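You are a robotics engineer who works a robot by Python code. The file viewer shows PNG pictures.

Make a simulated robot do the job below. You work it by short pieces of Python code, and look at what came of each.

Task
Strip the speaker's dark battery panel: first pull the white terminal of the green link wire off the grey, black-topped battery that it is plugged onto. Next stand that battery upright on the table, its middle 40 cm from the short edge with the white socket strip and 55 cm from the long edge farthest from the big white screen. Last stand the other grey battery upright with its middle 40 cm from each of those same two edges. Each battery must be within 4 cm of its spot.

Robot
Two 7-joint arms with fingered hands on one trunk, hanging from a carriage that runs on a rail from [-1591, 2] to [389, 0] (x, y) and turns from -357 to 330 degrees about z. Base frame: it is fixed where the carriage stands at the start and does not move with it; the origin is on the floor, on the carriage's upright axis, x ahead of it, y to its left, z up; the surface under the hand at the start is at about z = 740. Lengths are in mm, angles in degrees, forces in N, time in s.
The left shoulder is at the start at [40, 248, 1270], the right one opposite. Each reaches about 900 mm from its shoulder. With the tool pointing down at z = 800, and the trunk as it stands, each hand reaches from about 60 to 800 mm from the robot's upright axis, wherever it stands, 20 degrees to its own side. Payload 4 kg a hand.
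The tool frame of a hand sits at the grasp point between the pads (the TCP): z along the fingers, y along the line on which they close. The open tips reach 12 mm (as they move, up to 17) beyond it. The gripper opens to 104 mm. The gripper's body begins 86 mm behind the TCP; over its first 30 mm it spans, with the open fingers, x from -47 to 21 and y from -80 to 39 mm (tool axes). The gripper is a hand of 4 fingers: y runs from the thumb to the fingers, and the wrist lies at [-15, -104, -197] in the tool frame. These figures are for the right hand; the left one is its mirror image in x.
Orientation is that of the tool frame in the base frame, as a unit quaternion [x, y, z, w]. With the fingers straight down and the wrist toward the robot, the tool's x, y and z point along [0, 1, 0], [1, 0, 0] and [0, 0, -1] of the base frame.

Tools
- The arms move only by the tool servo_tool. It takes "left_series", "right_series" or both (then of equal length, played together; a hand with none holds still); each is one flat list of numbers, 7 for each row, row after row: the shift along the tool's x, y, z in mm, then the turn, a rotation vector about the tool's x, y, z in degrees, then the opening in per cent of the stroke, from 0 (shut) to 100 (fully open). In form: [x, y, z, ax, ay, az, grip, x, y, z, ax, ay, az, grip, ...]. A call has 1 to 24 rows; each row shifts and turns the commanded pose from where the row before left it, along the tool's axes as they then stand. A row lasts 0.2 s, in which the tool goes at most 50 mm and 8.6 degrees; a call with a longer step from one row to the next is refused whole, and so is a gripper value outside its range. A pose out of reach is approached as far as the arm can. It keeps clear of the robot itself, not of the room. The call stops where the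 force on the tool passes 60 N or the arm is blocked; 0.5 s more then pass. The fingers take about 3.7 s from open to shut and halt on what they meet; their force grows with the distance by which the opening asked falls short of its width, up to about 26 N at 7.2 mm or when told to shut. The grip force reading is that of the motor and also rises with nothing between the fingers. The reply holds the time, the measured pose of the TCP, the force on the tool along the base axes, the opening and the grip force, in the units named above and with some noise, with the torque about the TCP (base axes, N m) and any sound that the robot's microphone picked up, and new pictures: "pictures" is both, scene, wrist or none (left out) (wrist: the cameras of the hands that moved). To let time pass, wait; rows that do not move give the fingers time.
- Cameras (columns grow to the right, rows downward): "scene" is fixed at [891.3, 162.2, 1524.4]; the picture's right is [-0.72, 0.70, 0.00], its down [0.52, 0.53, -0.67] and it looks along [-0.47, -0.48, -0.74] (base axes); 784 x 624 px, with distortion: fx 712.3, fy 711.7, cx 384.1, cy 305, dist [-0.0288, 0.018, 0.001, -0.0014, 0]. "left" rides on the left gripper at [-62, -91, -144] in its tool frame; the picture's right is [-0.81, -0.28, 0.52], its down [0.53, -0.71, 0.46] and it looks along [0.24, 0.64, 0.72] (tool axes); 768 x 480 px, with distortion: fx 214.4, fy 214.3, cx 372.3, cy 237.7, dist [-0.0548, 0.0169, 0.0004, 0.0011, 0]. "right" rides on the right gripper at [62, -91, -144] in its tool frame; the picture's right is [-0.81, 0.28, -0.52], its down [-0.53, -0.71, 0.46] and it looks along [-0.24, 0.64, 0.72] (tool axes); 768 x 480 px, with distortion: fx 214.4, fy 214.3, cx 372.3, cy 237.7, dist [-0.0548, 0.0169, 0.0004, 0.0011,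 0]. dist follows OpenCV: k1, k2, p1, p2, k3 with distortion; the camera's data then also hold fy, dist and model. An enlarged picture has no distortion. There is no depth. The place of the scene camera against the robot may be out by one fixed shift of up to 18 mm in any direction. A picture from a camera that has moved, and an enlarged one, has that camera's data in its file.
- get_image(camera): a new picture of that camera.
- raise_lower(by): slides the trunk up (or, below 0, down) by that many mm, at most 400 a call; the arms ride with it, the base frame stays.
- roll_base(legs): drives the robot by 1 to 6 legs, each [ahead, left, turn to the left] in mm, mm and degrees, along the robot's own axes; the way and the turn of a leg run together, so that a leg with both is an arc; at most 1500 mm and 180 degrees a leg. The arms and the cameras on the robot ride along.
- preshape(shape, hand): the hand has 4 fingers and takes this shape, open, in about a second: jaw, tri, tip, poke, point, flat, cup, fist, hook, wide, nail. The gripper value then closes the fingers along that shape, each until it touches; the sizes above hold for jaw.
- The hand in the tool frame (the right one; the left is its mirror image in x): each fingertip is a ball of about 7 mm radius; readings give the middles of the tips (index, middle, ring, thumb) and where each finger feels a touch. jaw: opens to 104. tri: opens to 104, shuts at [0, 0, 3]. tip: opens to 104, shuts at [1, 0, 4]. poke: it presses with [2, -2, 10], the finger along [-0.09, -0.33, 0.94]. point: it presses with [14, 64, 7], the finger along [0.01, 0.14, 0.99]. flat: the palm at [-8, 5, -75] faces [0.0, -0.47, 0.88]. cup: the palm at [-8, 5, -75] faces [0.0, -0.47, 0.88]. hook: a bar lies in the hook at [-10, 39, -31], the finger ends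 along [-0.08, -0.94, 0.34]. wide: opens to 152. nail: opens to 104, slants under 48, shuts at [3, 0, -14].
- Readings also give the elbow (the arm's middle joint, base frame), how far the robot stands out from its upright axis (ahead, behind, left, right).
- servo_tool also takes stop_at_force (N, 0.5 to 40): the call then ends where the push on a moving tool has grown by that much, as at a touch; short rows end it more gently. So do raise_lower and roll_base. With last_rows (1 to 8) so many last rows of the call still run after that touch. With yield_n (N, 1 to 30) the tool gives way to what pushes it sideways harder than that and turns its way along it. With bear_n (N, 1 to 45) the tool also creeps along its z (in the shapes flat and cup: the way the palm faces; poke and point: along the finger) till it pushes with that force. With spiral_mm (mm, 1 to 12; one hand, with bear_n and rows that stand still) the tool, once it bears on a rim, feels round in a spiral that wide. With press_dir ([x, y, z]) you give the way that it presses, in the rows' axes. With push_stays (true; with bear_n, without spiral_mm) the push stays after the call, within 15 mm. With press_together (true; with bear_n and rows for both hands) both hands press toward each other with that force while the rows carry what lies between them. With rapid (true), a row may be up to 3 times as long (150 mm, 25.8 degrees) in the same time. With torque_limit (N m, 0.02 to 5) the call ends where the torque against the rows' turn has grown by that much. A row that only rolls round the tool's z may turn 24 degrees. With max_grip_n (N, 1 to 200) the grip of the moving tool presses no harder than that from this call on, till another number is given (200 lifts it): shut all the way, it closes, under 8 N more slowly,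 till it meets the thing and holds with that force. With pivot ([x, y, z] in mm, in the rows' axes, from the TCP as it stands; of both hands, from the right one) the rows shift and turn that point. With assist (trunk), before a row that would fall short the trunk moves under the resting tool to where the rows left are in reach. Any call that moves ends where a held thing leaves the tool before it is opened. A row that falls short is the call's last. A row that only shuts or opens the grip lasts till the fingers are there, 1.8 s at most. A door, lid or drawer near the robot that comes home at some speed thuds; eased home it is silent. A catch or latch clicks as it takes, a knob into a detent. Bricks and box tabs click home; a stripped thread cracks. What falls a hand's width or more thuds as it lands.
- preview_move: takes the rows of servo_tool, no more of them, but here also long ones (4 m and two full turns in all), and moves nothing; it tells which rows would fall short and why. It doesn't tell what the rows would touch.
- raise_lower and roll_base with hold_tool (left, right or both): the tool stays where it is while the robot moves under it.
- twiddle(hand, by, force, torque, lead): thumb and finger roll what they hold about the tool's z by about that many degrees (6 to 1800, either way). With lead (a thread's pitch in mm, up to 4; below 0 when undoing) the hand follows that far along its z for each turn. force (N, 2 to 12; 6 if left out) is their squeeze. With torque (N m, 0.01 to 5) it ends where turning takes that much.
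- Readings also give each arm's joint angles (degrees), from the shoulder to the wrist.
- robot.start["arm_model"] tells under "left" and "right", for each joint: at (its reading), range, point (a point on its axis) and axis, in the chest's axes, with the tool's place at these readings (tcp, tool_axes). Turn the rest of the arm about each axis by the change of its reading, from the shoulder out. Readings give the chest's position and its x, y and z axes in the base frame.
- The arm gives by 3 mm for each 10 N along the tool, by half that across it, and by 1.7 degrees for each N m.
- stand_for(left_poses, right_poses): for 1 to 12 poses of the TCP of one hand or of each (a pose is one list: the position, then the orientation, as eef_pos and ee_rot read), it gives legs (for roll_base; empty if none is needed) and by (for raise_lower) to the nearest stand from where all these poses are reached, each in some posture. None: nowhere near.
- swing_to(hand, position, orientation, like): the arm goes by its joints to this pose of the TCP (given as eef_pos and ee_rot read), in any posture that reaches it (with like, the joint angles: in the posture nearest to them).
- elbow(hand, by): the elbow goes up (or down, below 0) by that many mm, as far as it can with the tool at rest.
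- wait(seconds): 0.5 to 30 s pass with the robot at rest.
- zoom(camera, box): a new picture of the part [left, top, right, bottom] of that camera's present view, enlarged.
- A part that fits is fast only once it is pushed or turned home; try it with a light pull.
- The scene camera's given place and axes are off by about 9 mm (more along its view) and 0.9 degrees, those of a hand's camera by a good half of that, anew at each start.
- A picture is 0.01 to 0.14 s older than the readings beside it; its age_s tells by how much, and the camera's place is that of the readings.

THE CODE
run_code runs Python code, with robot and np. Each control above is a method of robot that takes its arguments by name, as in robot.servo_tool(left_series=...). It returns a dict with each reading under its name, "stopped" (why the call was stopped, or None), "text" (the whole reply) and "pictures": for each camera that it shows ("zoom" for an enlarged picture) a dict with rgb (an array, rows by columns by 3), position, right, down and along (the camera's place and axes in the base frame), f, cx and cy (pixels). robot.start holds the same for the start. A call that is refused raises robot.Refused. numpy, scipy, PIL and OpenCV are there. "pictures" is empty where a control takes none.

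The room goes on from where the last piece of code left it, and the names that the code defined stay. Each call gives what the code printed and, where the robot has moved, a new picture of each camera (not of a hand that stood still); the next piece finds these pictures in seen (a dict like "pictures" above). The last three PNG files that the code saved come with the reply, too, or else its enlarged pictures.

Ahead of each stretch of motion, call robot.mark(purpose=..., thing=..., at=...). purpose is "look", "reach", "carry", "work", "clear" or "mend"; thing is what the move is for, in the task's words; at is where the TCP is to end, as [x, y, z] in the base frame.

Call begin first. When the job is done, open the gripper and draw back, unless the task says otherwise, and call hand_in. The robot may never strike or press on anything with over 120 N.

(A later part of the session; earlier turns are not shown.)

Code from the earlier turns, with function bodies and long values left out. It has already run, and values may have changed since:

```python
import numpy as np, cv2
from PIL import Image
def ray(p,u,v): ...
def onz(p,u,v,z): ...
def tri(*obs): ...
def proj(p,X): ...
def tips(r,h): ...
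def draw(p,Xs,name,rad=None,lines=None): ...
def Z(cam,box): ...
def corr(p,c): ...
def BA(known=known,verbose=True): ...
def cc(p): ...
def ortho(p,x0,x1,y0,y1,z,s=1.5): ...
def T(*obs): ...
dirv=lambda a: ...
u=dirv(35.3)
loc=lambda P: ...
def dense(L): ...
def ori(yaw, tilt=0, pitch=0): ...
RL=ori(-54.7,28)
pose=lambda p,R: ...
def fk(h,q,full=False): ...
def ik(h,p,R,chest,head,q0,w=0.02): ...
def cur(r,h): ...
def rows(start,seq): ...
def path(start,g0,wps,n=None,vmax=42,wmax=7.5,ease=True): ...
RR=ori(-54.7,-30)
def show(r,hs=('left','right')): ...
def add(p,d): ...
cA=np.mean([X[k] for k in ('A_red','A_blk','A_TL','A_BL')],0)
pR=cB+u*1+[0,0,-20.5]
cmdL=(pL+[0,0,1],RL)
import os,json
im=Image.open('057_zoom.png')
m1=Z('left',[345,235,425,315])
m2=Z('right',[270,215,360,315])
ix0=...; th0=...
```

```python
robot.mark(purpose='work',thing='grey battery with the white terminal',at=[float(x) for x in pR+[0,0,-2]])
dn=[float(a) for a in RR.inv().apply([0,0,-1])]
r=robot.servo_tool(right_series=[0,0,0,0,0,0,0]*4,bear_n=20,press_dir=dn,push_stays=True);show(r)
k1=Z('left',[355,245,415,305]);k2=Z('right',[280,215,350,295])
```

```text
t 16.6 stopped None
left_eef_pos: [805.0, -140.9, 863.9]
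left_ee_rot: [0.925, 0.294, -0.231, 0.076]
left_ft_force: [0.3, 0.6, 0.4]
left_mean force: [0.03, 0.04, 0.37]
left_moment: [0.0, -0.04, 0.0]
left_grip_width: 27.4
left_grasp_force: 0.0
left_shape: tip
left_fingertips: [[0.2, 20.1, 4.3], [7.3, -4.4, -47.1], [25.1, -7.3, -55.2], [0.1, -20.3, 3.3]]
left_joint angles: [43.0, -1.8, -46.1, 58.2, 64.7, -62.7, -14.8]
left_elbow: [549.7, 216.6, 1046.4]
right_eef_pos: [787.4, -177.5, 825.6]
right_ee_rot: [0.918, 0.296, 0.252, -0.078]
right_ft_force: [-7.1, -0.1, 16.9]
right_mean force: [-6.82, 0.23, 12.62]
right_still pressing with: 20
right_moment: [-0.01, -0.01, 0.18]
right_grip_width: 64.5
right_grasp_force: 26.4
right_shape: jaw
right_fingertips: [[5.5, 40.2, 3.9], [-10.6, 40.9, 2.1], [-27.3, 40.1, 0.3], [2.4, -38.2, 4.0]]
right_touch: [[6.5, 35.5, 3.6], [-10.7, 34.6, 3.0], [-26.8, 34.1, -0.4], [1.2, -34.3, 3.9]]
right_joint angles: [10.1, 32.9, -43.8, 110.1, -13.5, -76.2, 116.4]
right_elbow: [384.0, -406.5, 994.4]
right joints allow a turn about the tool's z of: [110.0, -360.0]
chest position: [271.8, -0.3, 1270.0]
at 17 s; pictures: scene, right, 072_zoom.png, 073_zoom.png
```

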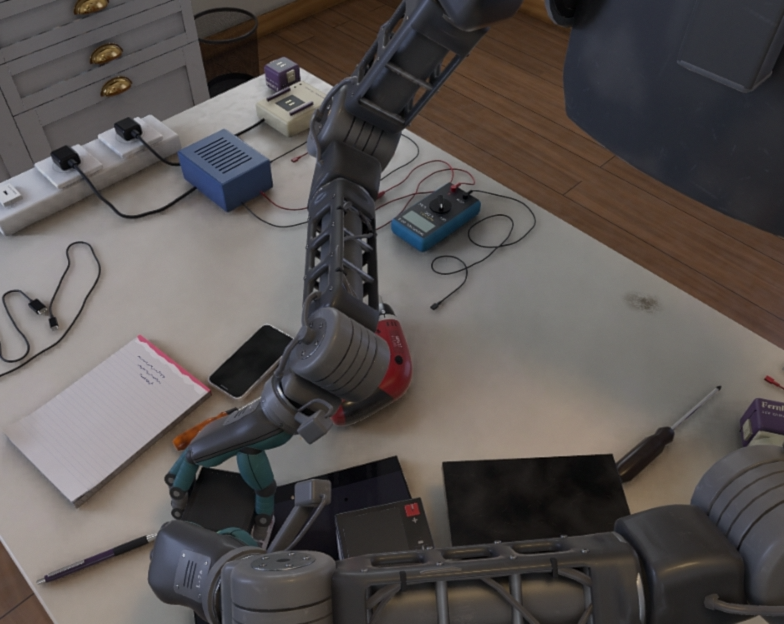

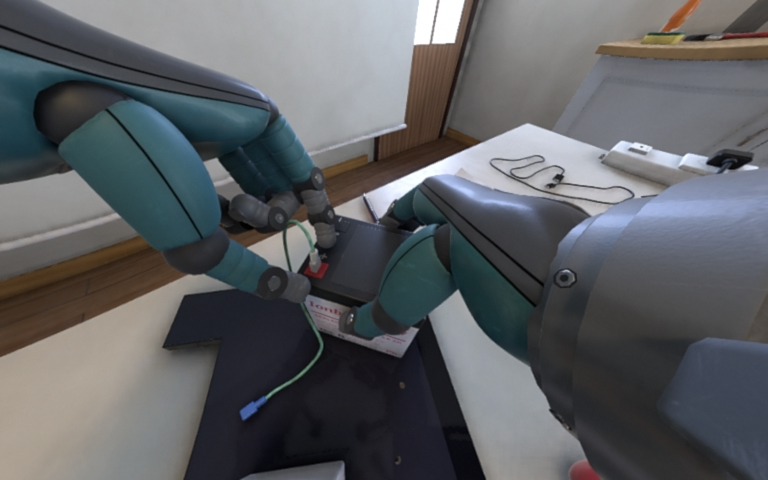

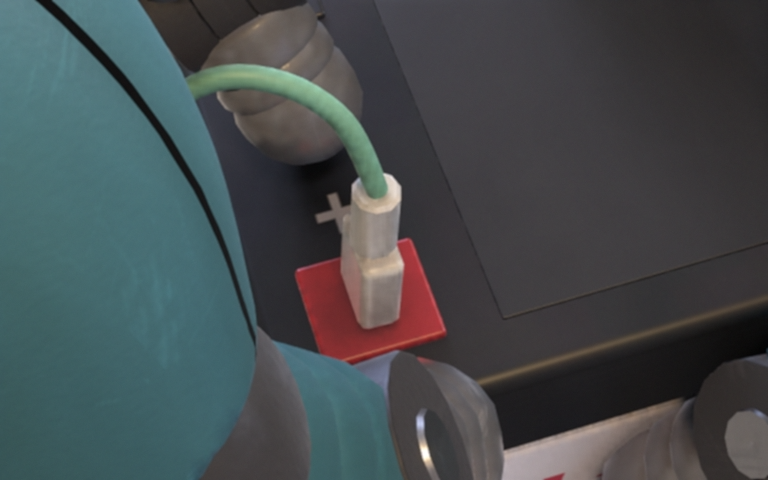

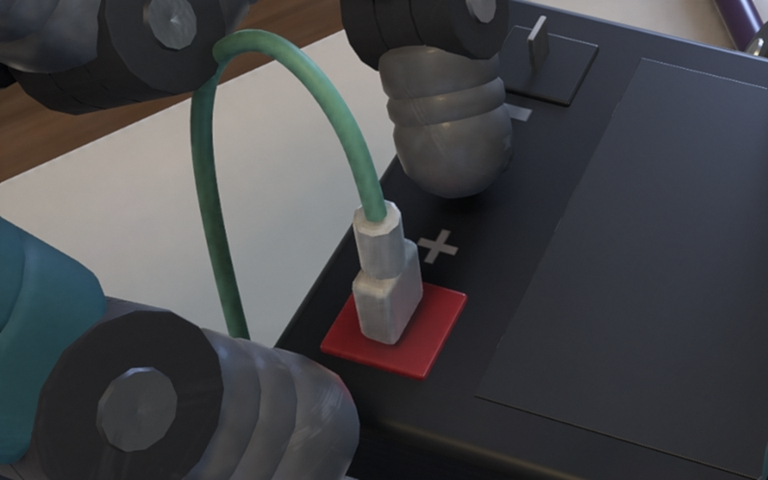

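```python
for n_,o in {'neck top':((k1,376,191),(k2,378,217)),'index':((k1,300,101),(k2,452,138)),'fb+':((k1,363,329),(k2,361,335)),'fb-':((k1,398,320),(k2,394,344))}.items():
    a=T(*o);print(n_,*a,loc(a[0]))
p0=cmdL[0];p1=p0-u*1.5;p2=p1+[0,0,-3.2]
robot.mark(purpose='mend',thing='white terminal of the green link wire',at=[float(x) for x in p2])
sL=[(p1,RL,20),(p1+[0,0,-1],RL,14),(p2,RL,14),(p2,RL,0),(p2,RL,0),(p2,RL,0)]
r=robot.servo_tool(left_series=rows(cmdL,sL));cmdL=(p2,RL);show(r)
k1=Z('left',[355,245,415,305]);k2=Z('right',[280,215,350,295])
```

```text
neck top [ 801.7 -142.7  872.2] [0.7, 0.7] [31.9 19.4 20.5]
index [ 815.7 -158.1  861.2] [0.5, 0.5] [34.4 -1.3  9.5]
fb+ [ 802.  -137.4  854. ] [0.7, 0.7] [35.2 23.6  2.4]
fb- [ 799.1 -139.8  853.4] [0.6, 0.6] [31.4 23.3  1.7]
t 18.3 stopped None
left_eef_pos: [805.3, -141.0, 864.7]
left_ee_rot: [0.925, 0.294, -0.231, 0.076]
left_ft_force: [-1.5, 2.4, 5.0]
left_mean force: [-1.65, 2.19, 4.7]
left_moment: [0.02, -0.02, -0.04]
left_grip_width: 14.2
left_grasp_force: 26.2
left_shape: tip
left_fingertips: [[-1.8, 7.0, 1.0], [8.0, -2.8, -58.0], [24.9, -5.0, -64.4], [-0.5, -8.7, 0.6]]
left_touch: [[-2.0, 3.6, 0.8], -, -, [-0.8, -3.8, 1.3]]
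left_joint angles: [42.8, -1.7, -46.1, 58.4, 64.7, -62.6, -14.8]
left_elbow: [546.6, 217.7, 1047.3]
right_eef_pos: [788.3, -178.2, 823.0]
right_ee_rot: [0.918, 0.295, 0.254, -0.079]
right_ft_force: [-6.2, -0.1, 17.8]
right_mean force: [-6.66, -0.44, 18.23]
right_still pressing with: 20
right_moment: [0.01, -0.01, 0.12]
right_grip_width: 63.5
right_grasp_force: 25.7
right_shape: jaw
right_fingertips: [[5.5, 40.2, 3.9], [-10.6, 40.9, 2.1], [-27.3, 40.1, 0.3], [2.4, -38.2, 4.0]]
right_touch: [[6.7, 35.9, 3.9], [-11.7, 35.6, 3.3], [-27.7, 35.0, -0.5], [2.3, -34.6, 2.4]]
right_joint angles: [10.0, 32.7, -43.9, 109.7, -13.8, -75.7, 116.7]
right_elbow: [383.4, -405.5, 993.8]
left joints allow a turn about the tool's z of: [30.0, -100.0]
chest position: [272.1, -0.1, 1269.9]
at 18 s; pictures: scene, left, 076_zoom.png, 077_zoom.png
```

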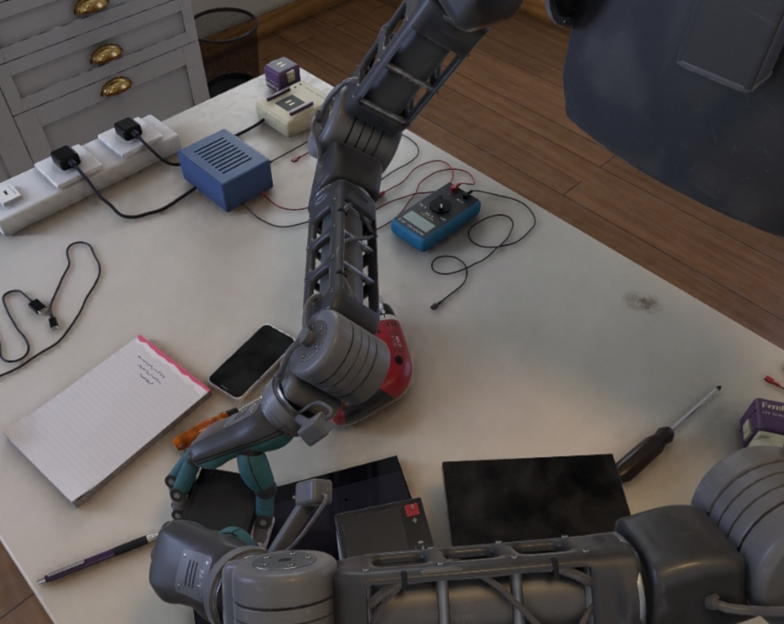

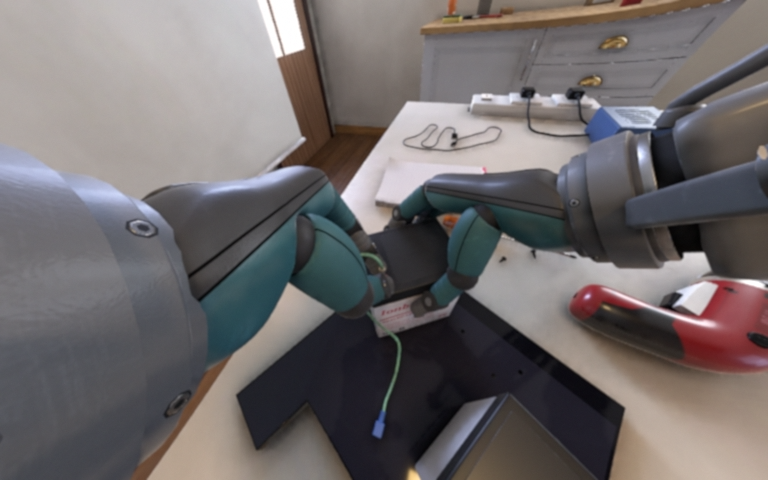

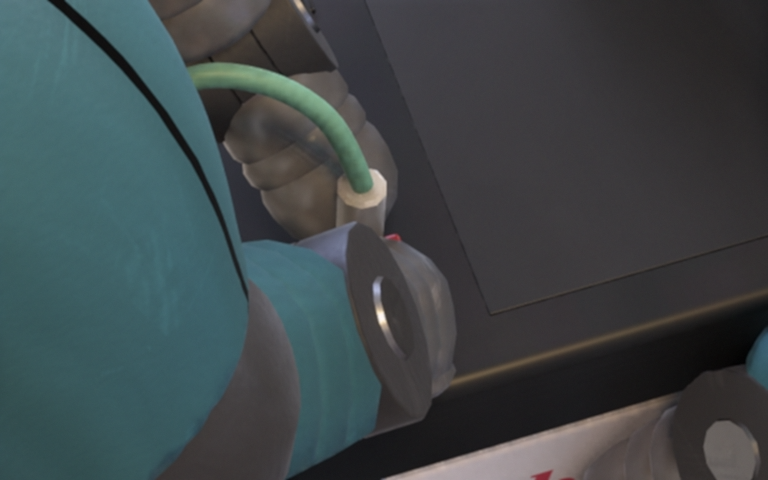

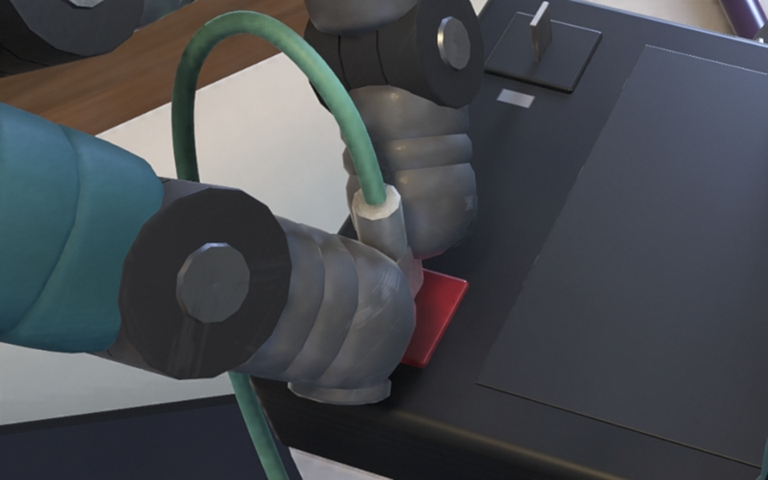

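```python
robot.mark(purpose='work',thing='white terminal of the green link wire',at=[float(x) for x in p2+[0,0,26]])
shots=[]
def lift(hs):
    global r,cmdL
    s=[(p2+[0,0,h],RL,0) for h in hs]
    r=robot.servo_tool(left_series=rows(cmdL,s));cmdL=(s[-1][0],RL)
    print(hs[-1],r['time_s'],r['stopped'],r['left_eef_pos'],r['left_ft_force'],r['left_grip_width'],r['left_grasp_force'],r['left_fingertips'][0],r['left_fingertips'][3],r.get('left_touch'),'|',r['right_eef_pos'],r['right_ft_force'],[l for l in r['text'].split('\n') if 'sound' in l or 'hear' in l])
    shots.append(Z('right',[280,205,350,295])['rgb'][:,184:584])
    return r['left_ft_force'][2]
fmin=0
for hs in ([2.5,5,7],[8.5,10],[11.5,13]):
    f=lift(hs)
    if f>fmin-1.5 or r['stopped']: break
    fmin=f
Image.fromarray(np.hstack(shots)).save('a.png')
```

```text
7 19.1 None [803.2, -140.8, 867.4] [0.4, -0.9, -4.9] 13.4 25.6 [-0.4, 7.8, 1.4] [0.1, -9.4, 0.8] [[-0.9, 3.9, 0.9], None, None, [0.0, -3.9, 1.1]] | [789.4, -176.6, 822.8] [-4.9, 1.5, 18.3] []
10 20.0 None [804.4, -140.3, 872.7] [0.2, 0.3, 0.1] 10.9 26.0 [-2.3, 9.4, 2.2] [1.8, -6.6, 1.0] [[-0.8, 5.2, 2.4], None, None, [-0.5, -3.9, 0.7]] | [788.9, -177.0, 820.5] [-4.5, 1.1, 17.5] ['heard: pop']
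at 20 s; pictures: scene, left, a.png
```

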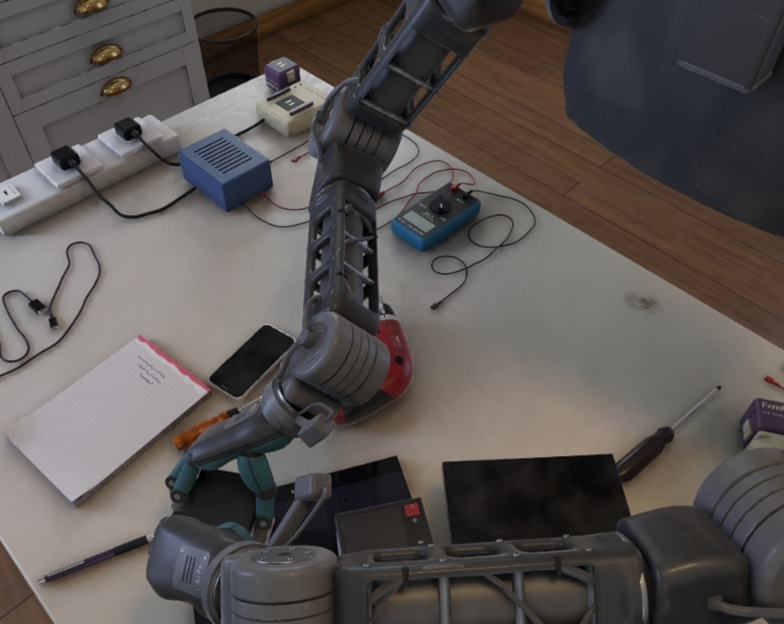

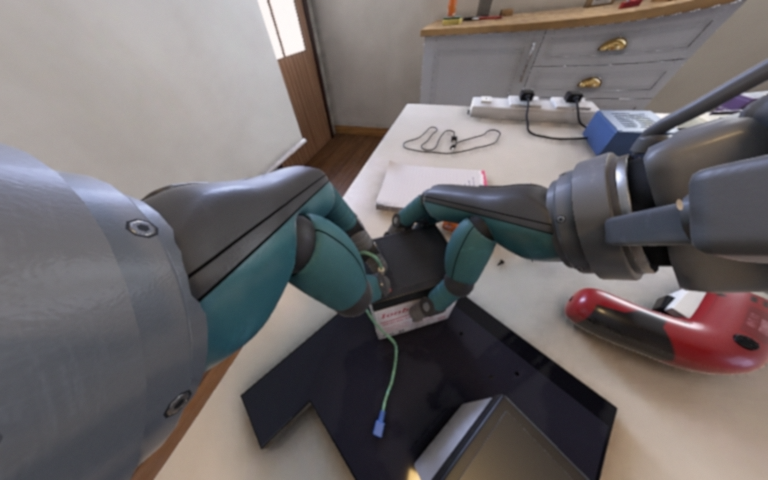

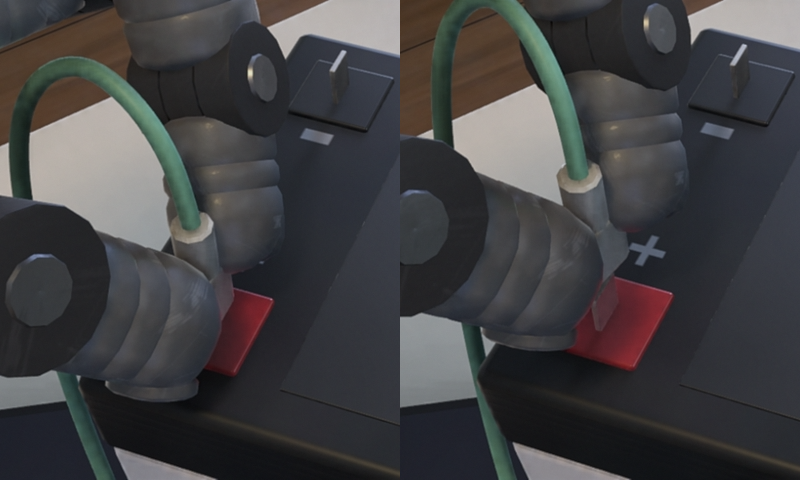

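```python
RL2=ori(-54.7,18);pD=np.array([864,-92,768.])
p=cmdL[0]
sL=path(cmdL,0,[(p+[0,0,13],RL,0),(p+u*35+[0,0,20],RL,0),(np.array([862,-95,850.]),ori(-54.7,24),0),(pD,RL2,0)],vmax=16)
n=len(sL)
a=rows(cmdL,sL)
upR=[float(x) for x in RR.inv().apply([-0.4,0,2.5])]
b=(upR+[0,0,0,0])*2+[0,0,0,0,0,0,0]*(n-2)
pv=robot.preview_move(left_series=a,right_series=b);print(n,pv['text'])
if 'every row' in pv['text']:
    robot.mark(purpose='carry',thing='white terminal of the green link wire',at=[float(x) for x in pD])
    r=robot.servo_tool(left_series=a,right_series=b);cmdL=(pD,RL2);show(r)
    k1=Z('left',[330,200,530,400]);k2=Z('right',[130,220,400,450])
```

```text
14 every row is in reach
left fingertips at the last pose, as now bent (base frame): [[867.0, -101.0, 766.0], [883.0, -76.0, 820.0], [897.0, -64.0, 822.0], [861.0, -86.0, 765.0]]
right fingertips at the last pose, as now bent (base frame): [[815.0, -205.0, 814.0], [803.0, -214.0, 807.0], [790.0, -223.0, 801.0], [768.0, -143.0, 813.0]]
t 23.2 stopped None
left_eef_pos: [863.8, -92.6, 767.4]
left_ee_rot: [0.942, 0.297, -0.15, 0.048]
left_ft_force: [0.4, 0.0, -0.3]
left_moment: [-0.01, 0.01, 0.0]
left_grip_width: 9.1
left_grasp_force: 26.3
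left_shape: tip
left_fingertips: [[-2.0, 8.4, 1.9], [8.0, -2.8, -58.0], [25.3, -4.4, -65.3], [0.4, -7.7, 1.7]]
left_touch: [[-1.1, 4.6, 2.7], -, -, [-0.3, -2.3, 2.4]]
left_joint angles: [55.4, -7.0, -68.6, 23.5, 94.1, -45.6, -41.4]
left_elbow: [577.9, 180.1, 1098.1]
right_eef_pos: [788.9, -176.9, 820.7]
right_ee_rot: [0.918, 0.295, 0.253, -0.078]
right_ft_force: [-3.4, 1.1, 11.2]
right_moment: [-0.03, -0.06, 0.11]
right_grip_width: 63.5
right_grasp_force: 26.4
right_shape: jaw
right_fingertips: [[5.5, 40.2, 3.9], [-10.6, 40.9, 2.1], [-28.0, 39.6, -0.3], [3.1, -38.2, 3.7]]
right_touch: [[5.4, 35.9, 3.8], [-11.5, 35.7, 3.1], [-28.4, 34.9, 0.0], [2.9, -34.4, 2.1]]
right_joint angles: [10.0, 32.6, -43.8, 109.5, -13.8, -75.7, 116.5]
right_elbow: [386.9, -407.7, 994.8]
left joints allow a turn about the tool's z of: [0.0, 0.0]
right joints allow a turn about the tool's z of: [110.0, -360.0]
chest position: [272.3, -0.3, 1269.7]
at 23 s; pictures: scene, left, 086_zoom.png, 087_zoom.png
```

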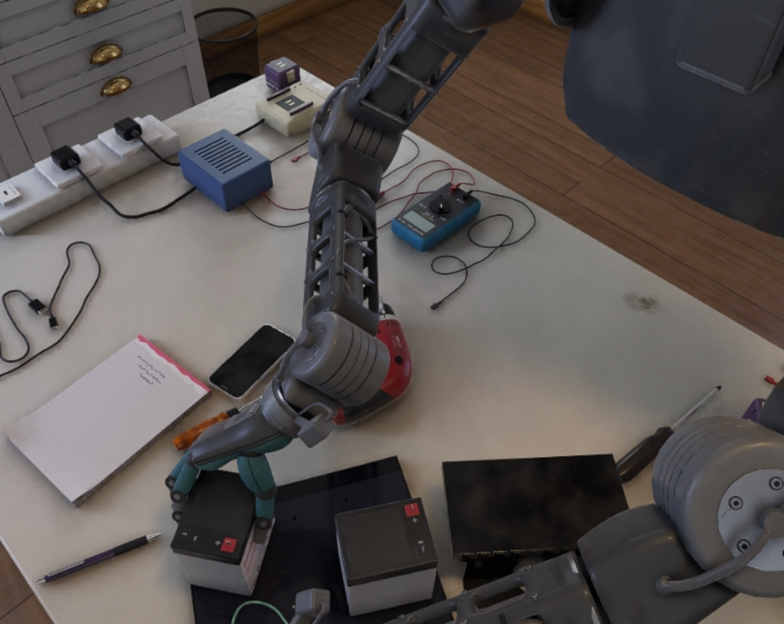

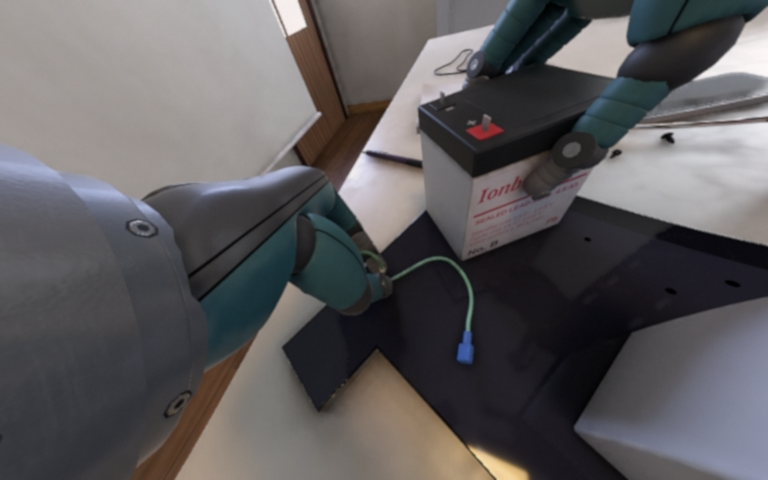

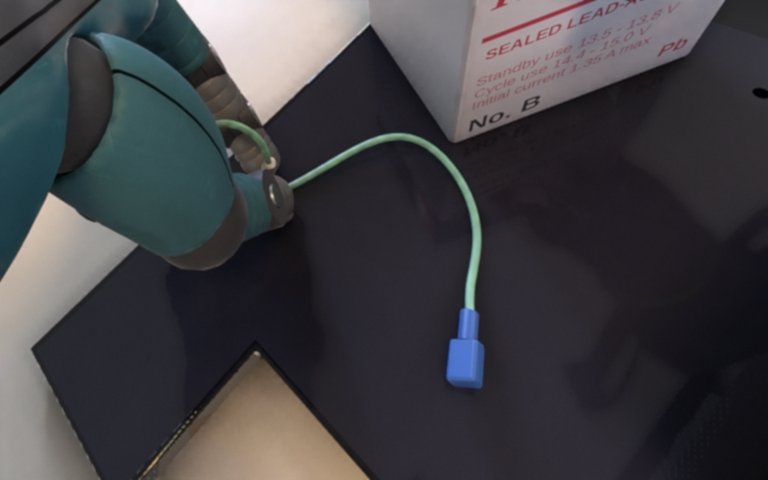

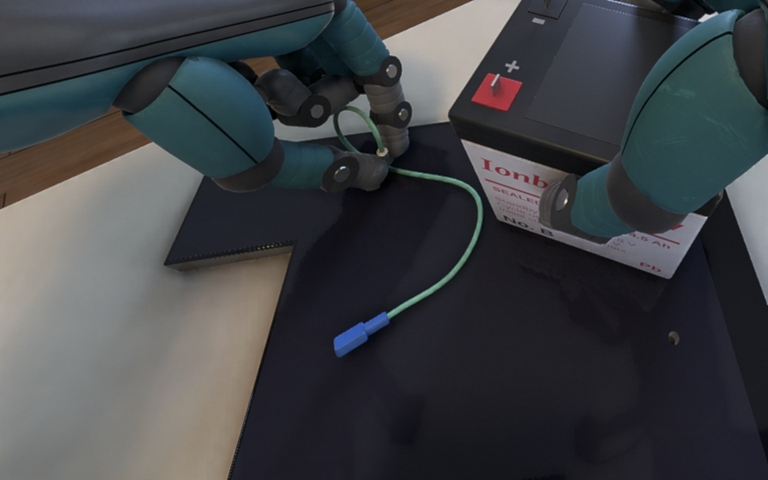

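```python
tgt=pD+[0,0,45]
robot.mark(purpose='clear',thing='white terminal of the green link wire',at=[float(x) for x in tgt])
sL=[(pD+[0,0,-1.5],RL2,0),(pD+[0,0,-1.5],RL2,32)]+[(pD+[0,0,h],RL2,g) for h,g in ((4,37),(14,42),(29,47),(45,52))]
r=robot.servo_tool(left_series=rows(cmdL,sL));cmdL=(tgt,RL2);show(r)
k2=Z('right',[130,220,400,450])
```

```text
t 25.4 stopped None
left_eef_pos: [862.5, -91.0, 811.3]
left_ee_rot: [0.942, 0.298, -0.149, 0.047]
left_ft_force: [-0.7, 0.8, 0.0]
left_moment: [0.0, 0.01, 0.01]
left_grip_width: 52.5
left_grasp_force: 0.0
left_shape: tip
left_fingertips: [[0.1, 34.4, 3.6], [8.4, -4.0, -46.8], [24.7, -7.1, -55.0], [0.6, -35.2, 3.1]]
left_joint angles: [58.7, 2.2, -77.4, 41.6, 94.5, -44.9, -26.9]
left_elbow: [592.3, 230.0, 1107.1]
right_eef_pos: [788.9, -176.9, 820.7]
right_ee_rot: [0.918, 0.295, 0.253, -0.078]
right_ft_force: [-2.8, 0.9, 11.4]
right_moment: [-0.01, -0.03, 0.13]
right_grip_width: 63.5
right_grasp_force: 26.2
right_shape: jaw
right_fingertips: [[5.5, 40.2, 3.9], [-10.6, 40.9, 2.1], [-28.0, 39.6, -0.3], [3.1, -38.2, 3.7]]
right_touch: [[6.8, 35.6, 3.6], [-10.9, 35.1, 2.7], [-27.2, 34.4, 0.2], [3.4, -34.0, 2.9]]
right_joint angles: [10.0, 32.5, -43.9, 109.3, -13.9, -75.6, 116.6]
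right_elbow: [382.3, -402.6, 993.2]
left joints allow a turn about the tool's z of: [10.0, -90.0]
chest position: [272.5, -1.3, 1270.5]
at 25 s; pictures: scene, left, 090_zoom.png
```

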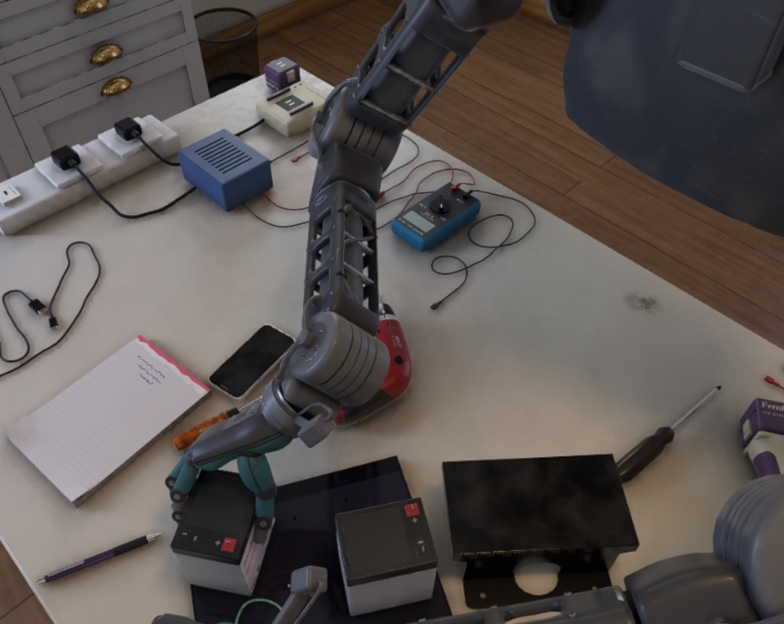

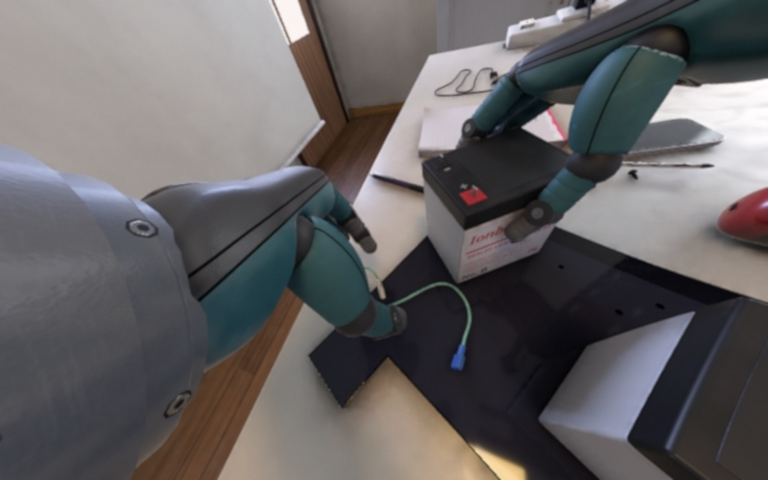

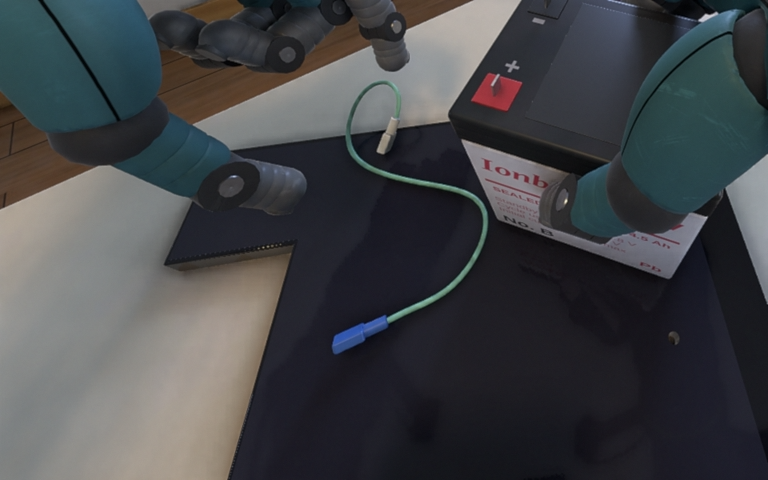

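```python
parkL=np.array([830,120,965.]);RL3=ori(-45,5)
sL=path(cmdL,52,[(np.array([860,-60,885.]),ori(-53,15),68),(parkL,RL3,100)],vmax=36);n=len(sL)
sR0=cur(r,'right');before=Z('right',[280,200,440,380])
hs=np.interp(np.arange(1,n+1),[0,4,n],[0,10,32])
sR=[(sR0[0]+[0,0,h],sR0[1],0) for h in hs]
a,b=rows(cmdL,sL),rows(sR0,sR)
pv=robot.preview_move(left_series=a,right_series=b);print(n,pv['text'].split('\n')[0])
if 'every row' in pv['text']:
    robot.mark(purpose='carry',thing='unplugged grey battery',at=[609,-567,812])
    r=robot.servo_tool(left_series=a,right_series=b);cmdL=(parkL,RL3);show(r)
    after=Z('right',[280,200,440,380])
    Image.fromarray(np.hstack([before['rgb'][:,120:650],after['rgb'][:,120:650]])).save('a.png')
```

```text
10 every row is in reach
t 29.7 stopped None
left_eef_pos: [830.6, 119.2, 962.2]
left_ee_rot: [0.923, 0.382, -0.042, 0.018]
left_ft_force: [-0.3, 1.4, -0.5]
left_moment: [0.01, 0.02, 0.01]
left_grip_width: 103.9
left_grasp_force: 0.0
left_shape: tip
left_fingertips: [[-1.4, 57.9, 2.3], [8.4, -4.0, -46.8], [24.7, -7.1, -55.0], [0.2, -58.9, 1.7]]
left_joint angles: [70.9, 48.2, -82.8, 99.6, 77.0, -47.6, 7.5]
left_elbow: [538.6, 470.3, 1193.7]
right_eef_pos: [786.2, -176.8, 847.8]
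right_ee_rot: [0.92, 0.294, 0.247, -0.08]
right_ft_force: [-0.2, -0.5, -14.4]
right_moment: [0.04, 0.01, -0.02]
right_grip_width: 63.8
right_grasp_force: 26.2
right_shape: jaw
right_fingertips: [[6.0, 40.6, 4.0], [-12.5, 41.0, 4.2], [-28.0, 39.6, -0.3], [1.1, -37.6, 4.3]]
right_touch: [[4.8, 36.3, 3.7], [-10.6, 35.6, 4.4], [-27.2, 34.9, 0.0], [1.9, -32.9, 4.3]]
right_joint angles: [10.7, 32.9, -42.3, 113.1, -11.6, -79.8, 113.9]
right_elbow: [387.7, -406.2, 998.4]
left joints allow a turn about the tool's z of: [160.0, -170.0]
right joints allow a turn about the tool's z of: [80.0, -360.0]
chest position: [270.3, 0.1, 1269.3]
at 30 s; pictures: scene, right, left, a.png
```

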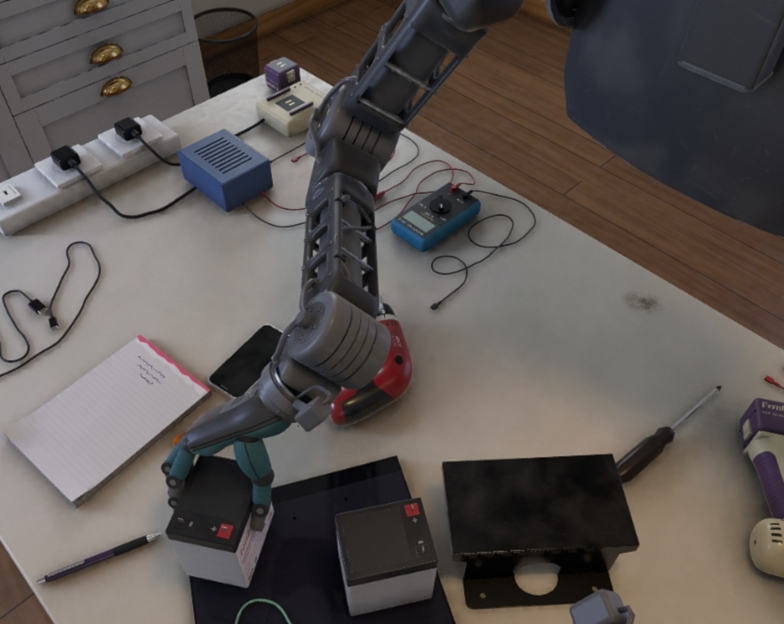

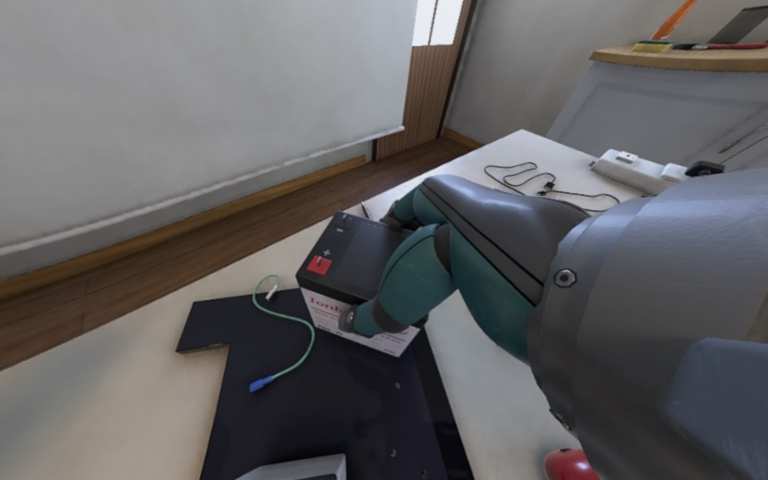

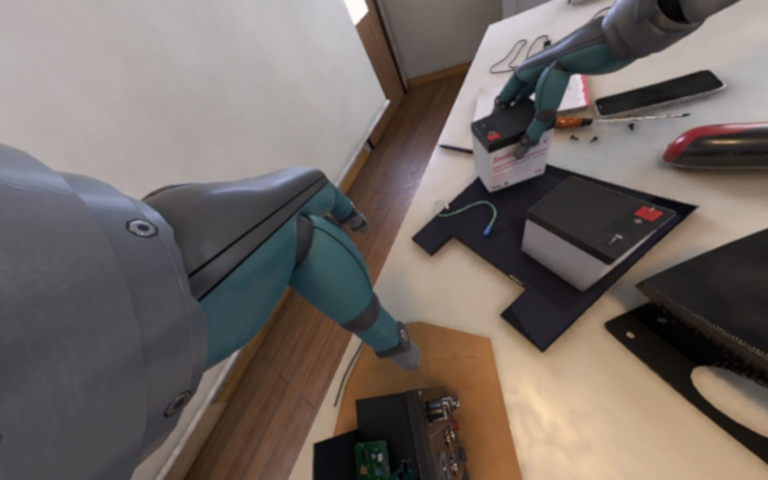

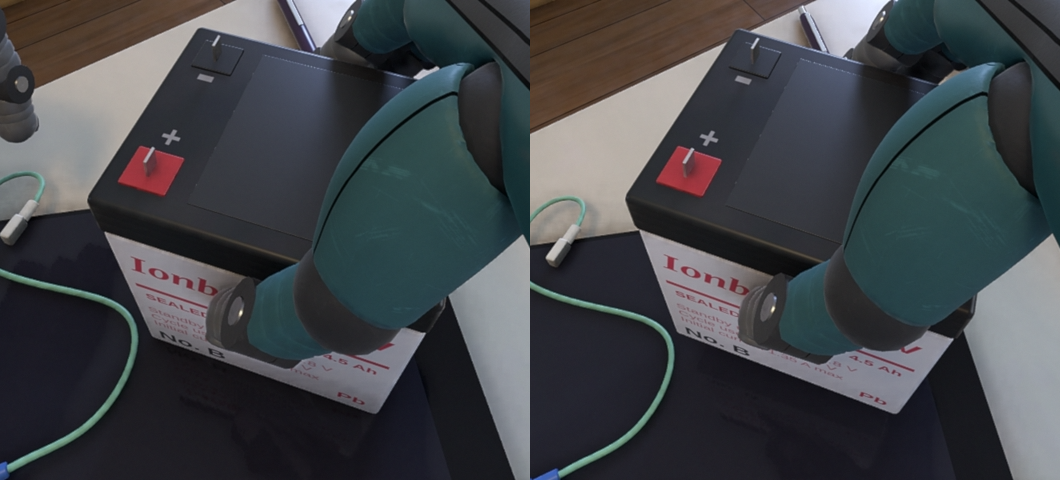

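```python
RB=ori(-90,-30);s0=cur(r,'right');TB=np.array([608.5,-567.5,0])
sR=path(s0,0,[(np.array([772,-212,872.]),ori(-57,-30),0),(np.array([700,-375,878.]),ori(-73,-30),0),(np.array([622,-540,862.]),ori(-88,-30),0),(TB+[0,0,829],RB,0)],vmax=28)
b=rows(s0,sR);pv=robot.preview_move(right_series=b);print(len(sR),pv['text'].split('\n')[0])
if 'every row' in pv['text']:
    robot.mark(purpose='carry',thing='unplugged grey battery',at=[608.5,-567.5,811])
    r=robot.servo_tool(right_series=b);show(r,('right',))
    n1=Z('scene',[90,170,300,340]);n2=Z('right',[280,200,440,380])
```

```text
18 every row is in reach
t 34.5 stopped None
right_eef_pos: [607.1, -566.3, 827.2]
right_ee_rot: [0.967, 0.001, 0.257, 0.002]
right_ft_force: [-0.1, 0.5, -15.0]
right_moment: [0.03, -0.02, 0.0]
right_grip_width: 63.6
right_grasp_force: 26.2
right_shape: jaw
right_fingertips: [[6.0, 40.6, 4.0], [-12.5, 41.0, 4.2], [-28.0, 39.6, -0.3], [2.4, -37.2, 4.3]]
right_touch: [[5.4, 36.7, 3.8], [-12.3, 36.0, 4.4], [-27.6, 35.1, -0.6], [2.5, -32.5, 4.4]]
right_joint angles: [-51.5, 49.2, 19.9, 119.0, -1.2, -61.4, 131.1]
right_elbow: [172.4, -503.4, 1121.2]
right joints allow a turn about the tool's z of: [110.0, -340.0]
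chest position: [270.9, 0.6, 1269.3]
at 35 s; pictures: scene, right, 099_zoom.png, 100_zoom.png
```

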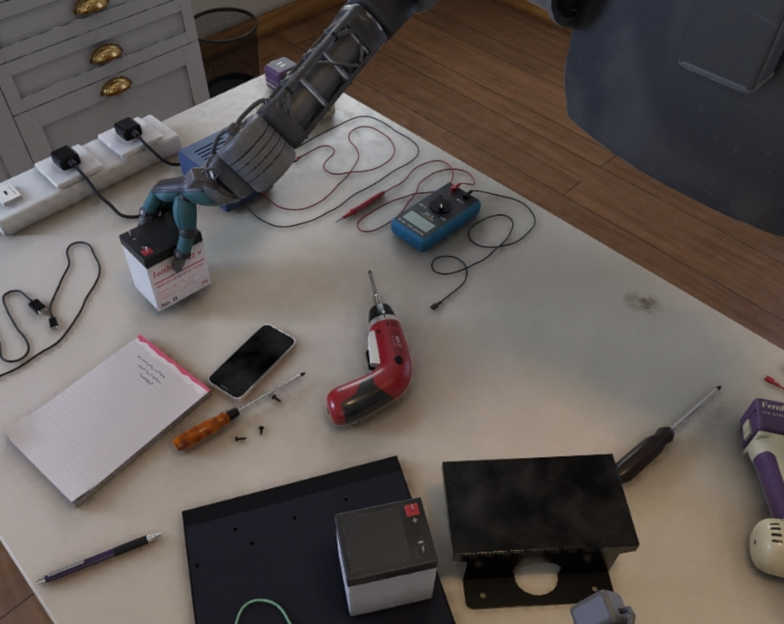

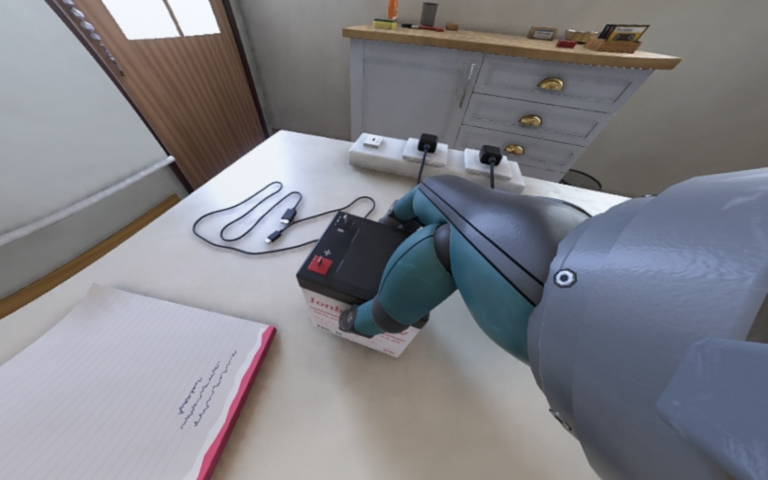

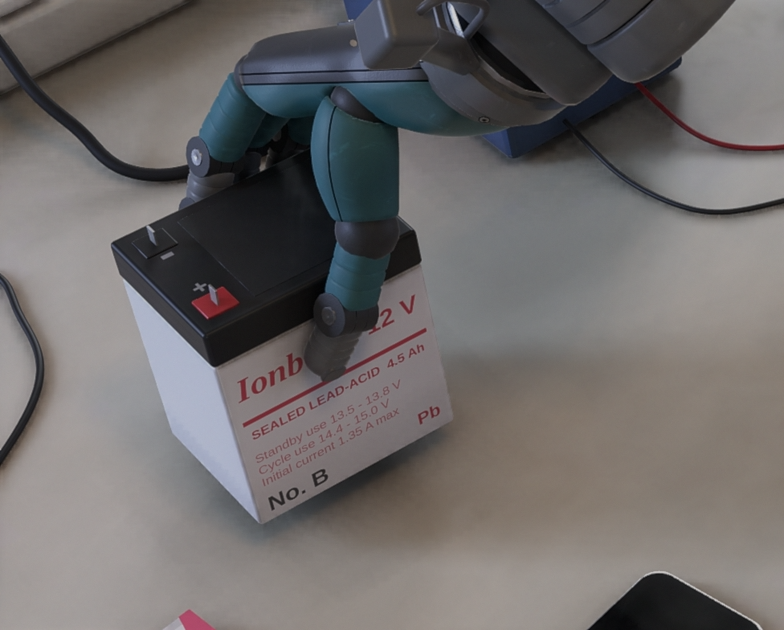

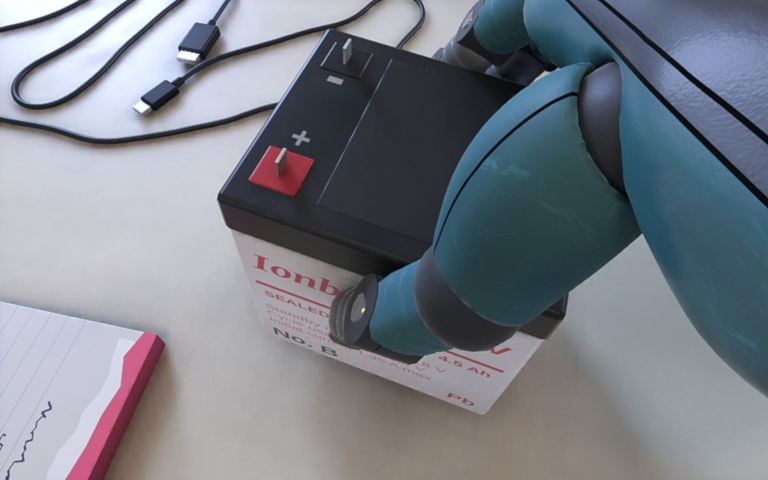

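```python
print('red corner',T((n1,207,340),(n2,218,196)),'blk corner',T((n1,112,243),(n2,329,30)),'bottom',T((n1,453,419),(n2,484,415)),T((n1,261,524),(n2,271,335)))
pr=seen['right'];pr['cam']='right'
print([onz(cc(pr),*uv,741) for uv in [(281,130),(350,141),(530,178),(600,192)]])
s0=cur(r,'right')
sR=[(s0[0]+[0,0,-h],s0[1],0) for h in (5,9,12,14,16,18,20,22,24,26)]
r=robot.servo_tool(right_series=rows(s0,sR),stop_at_force=12);show(r,('right',))
```

```text
red corner (array([ 650. , -536.2,  857.5]), [0.1, 0.1]) blk corner (array([ 647.5, -604.5,  857.4]), [0.9, 0.9]) bottom (array([ 566. , -531.9,  757.7]), [0.7, 0.7]) (array([ 651.8, -536.3,  757.5]), [2.1, 2.1])
[array([ 963.9, -965.8,  741. ]), array([ 773.8, -971.5,  741. ]), array([ 350.6, -965.2,  741. ]), array([ 204.8, -967.7,  741. ])]
t 37.1 stopped stopped in row 10 (right hand): the force on the tool changed by as much as was asked; the commanded pose now lies on the row's line, as far along as the tool got
right_eef_pos: [608.4, -568.1, 812.5]
right_ee_rot: [0.967, 0.004, 0.255, 0.006]
right_ft_force: [-0.3, 0.7, -10.2]
right_moment: [-0.13, 0.04, 0.02]
right_grip_width: 63.6
right_grasp_force: 25.7
right_shape: jaw
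right_fingertips: [[5.3, 39.8, 3.9], [-12.5, 41.0, 4.2], [-28.0, 39.6, -0.3], [3.1, -37.8, 4.1]]
right_touch: [[5.6, 35.8, 3.9], [-12.4, 36.1, 4.2], [-28.5, 34.6, -0.6], [3.2, -33.0, 4.2]]
right_joint angles: [-49.0, 48.5, 16.5, 116.4, -3.8, -60.4, 132.0]
right_elbow: [173.1, -496.2, 1110.9]
right joints allow a turn about the tool's z of: [110.0, -340.0]
chest position: [271.1, 0.4, 1269.5]
stopped in row 10 (right hand): the force on the tool changed by as much as was asked; the commanded pose now lies on the row's line, as far along as the tool got
at 37 s; pictures: scene, right
```

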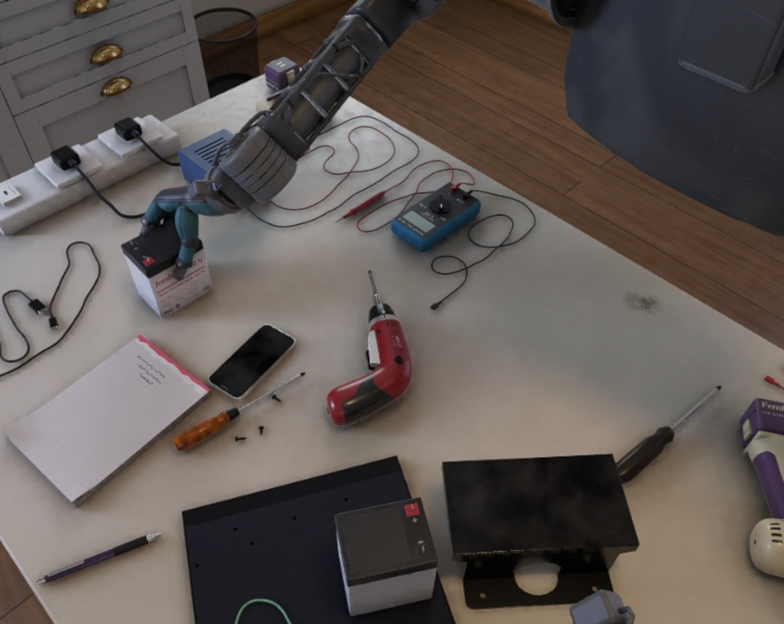

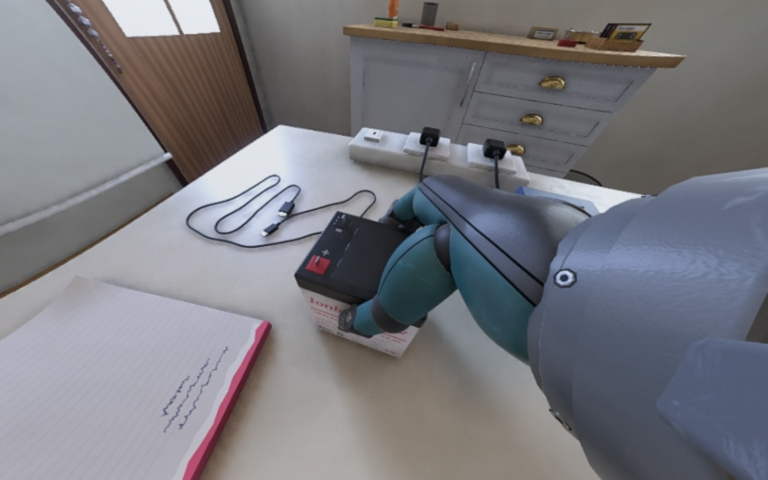

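```python
s0=cur(r,'right');p=s0[0]+[0,0,-4]
upB=p+[-12,0,78]
sR=[(s0[0]+[0,0,-2],s0[1],0),(p,s0[1],0),(p,s0[1],0),(p,s0[1],86)]+[(p+(upB-p)*f,s0[1],g) for f,g in ((.1,91),(.35,96),(.68,100),(1,100))]
RA=ori(58.2,0);xa=RA.apply([1,0,0]);pA=cA+xa*2+[0,0,-30];preA=pA+[0,0,68]
long=[(upB,s0[1],100),(np.array([625,-500,912.]),ori(-72,-27),100),(np.array([695,-290,920.]),ori(-10,-14),100),(np.array([690,-80,912.]),ori(50,-2),100),(preA,RA,100),(pA,RA,100)]
print(robot.preview_move(right_series=rows(s0,long))['text'])
robot.mark(purpose='clear',thing='unplugged grey battery',at=[float(x) for x in upB])
r=robot.servo_tool(right_series=rows(s0,sR));show(r,('right',))
n1=Z('scene',[90,190,280,340]);n3=Z('scene',[300,450,480,624])
```

```text
every row is in reach
right fingertips at the last pose, as now bent (base frame): [[706.0, -4.0, 823.0], [721.0, -12.0, 823.0], [734.0, -22.0, 827.0], [666.0, -71.0, 822.0]]
t 40.3 stopped None
right_eef_pos: [596.3, -568.8, 884.1]
right_ee_rot: [0.966, -0.002, 0.258, 0.004]
right_ft_force: [-0.3, 0.1, 0.2]
right_moment: [0.0, -0.01, -0.02]
right_grip_width: 95.6
right_grasp_force: 0.1
right_shape: jaw
right_fingertips: [[5.9, 59.8, 2.0], [-11.1, 59.4, 3.6], [-26.8, 58.7, 1.1], [0.0, -58.8, 2.3]]
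right_joint angles: [-51.8, 38.4, 30.6, 127.5, 3.2, -65.6, 116.0]
right_elbow: [134.3, -462.2, 1098.4]
right joints allow a turn about the tool's z of: [90.0, -60.0]
chest position: [271.8, -0.1, 1272.8]
at 40 s; pictures: scene, right, 106_zoom.png, 107_zoom.png
```

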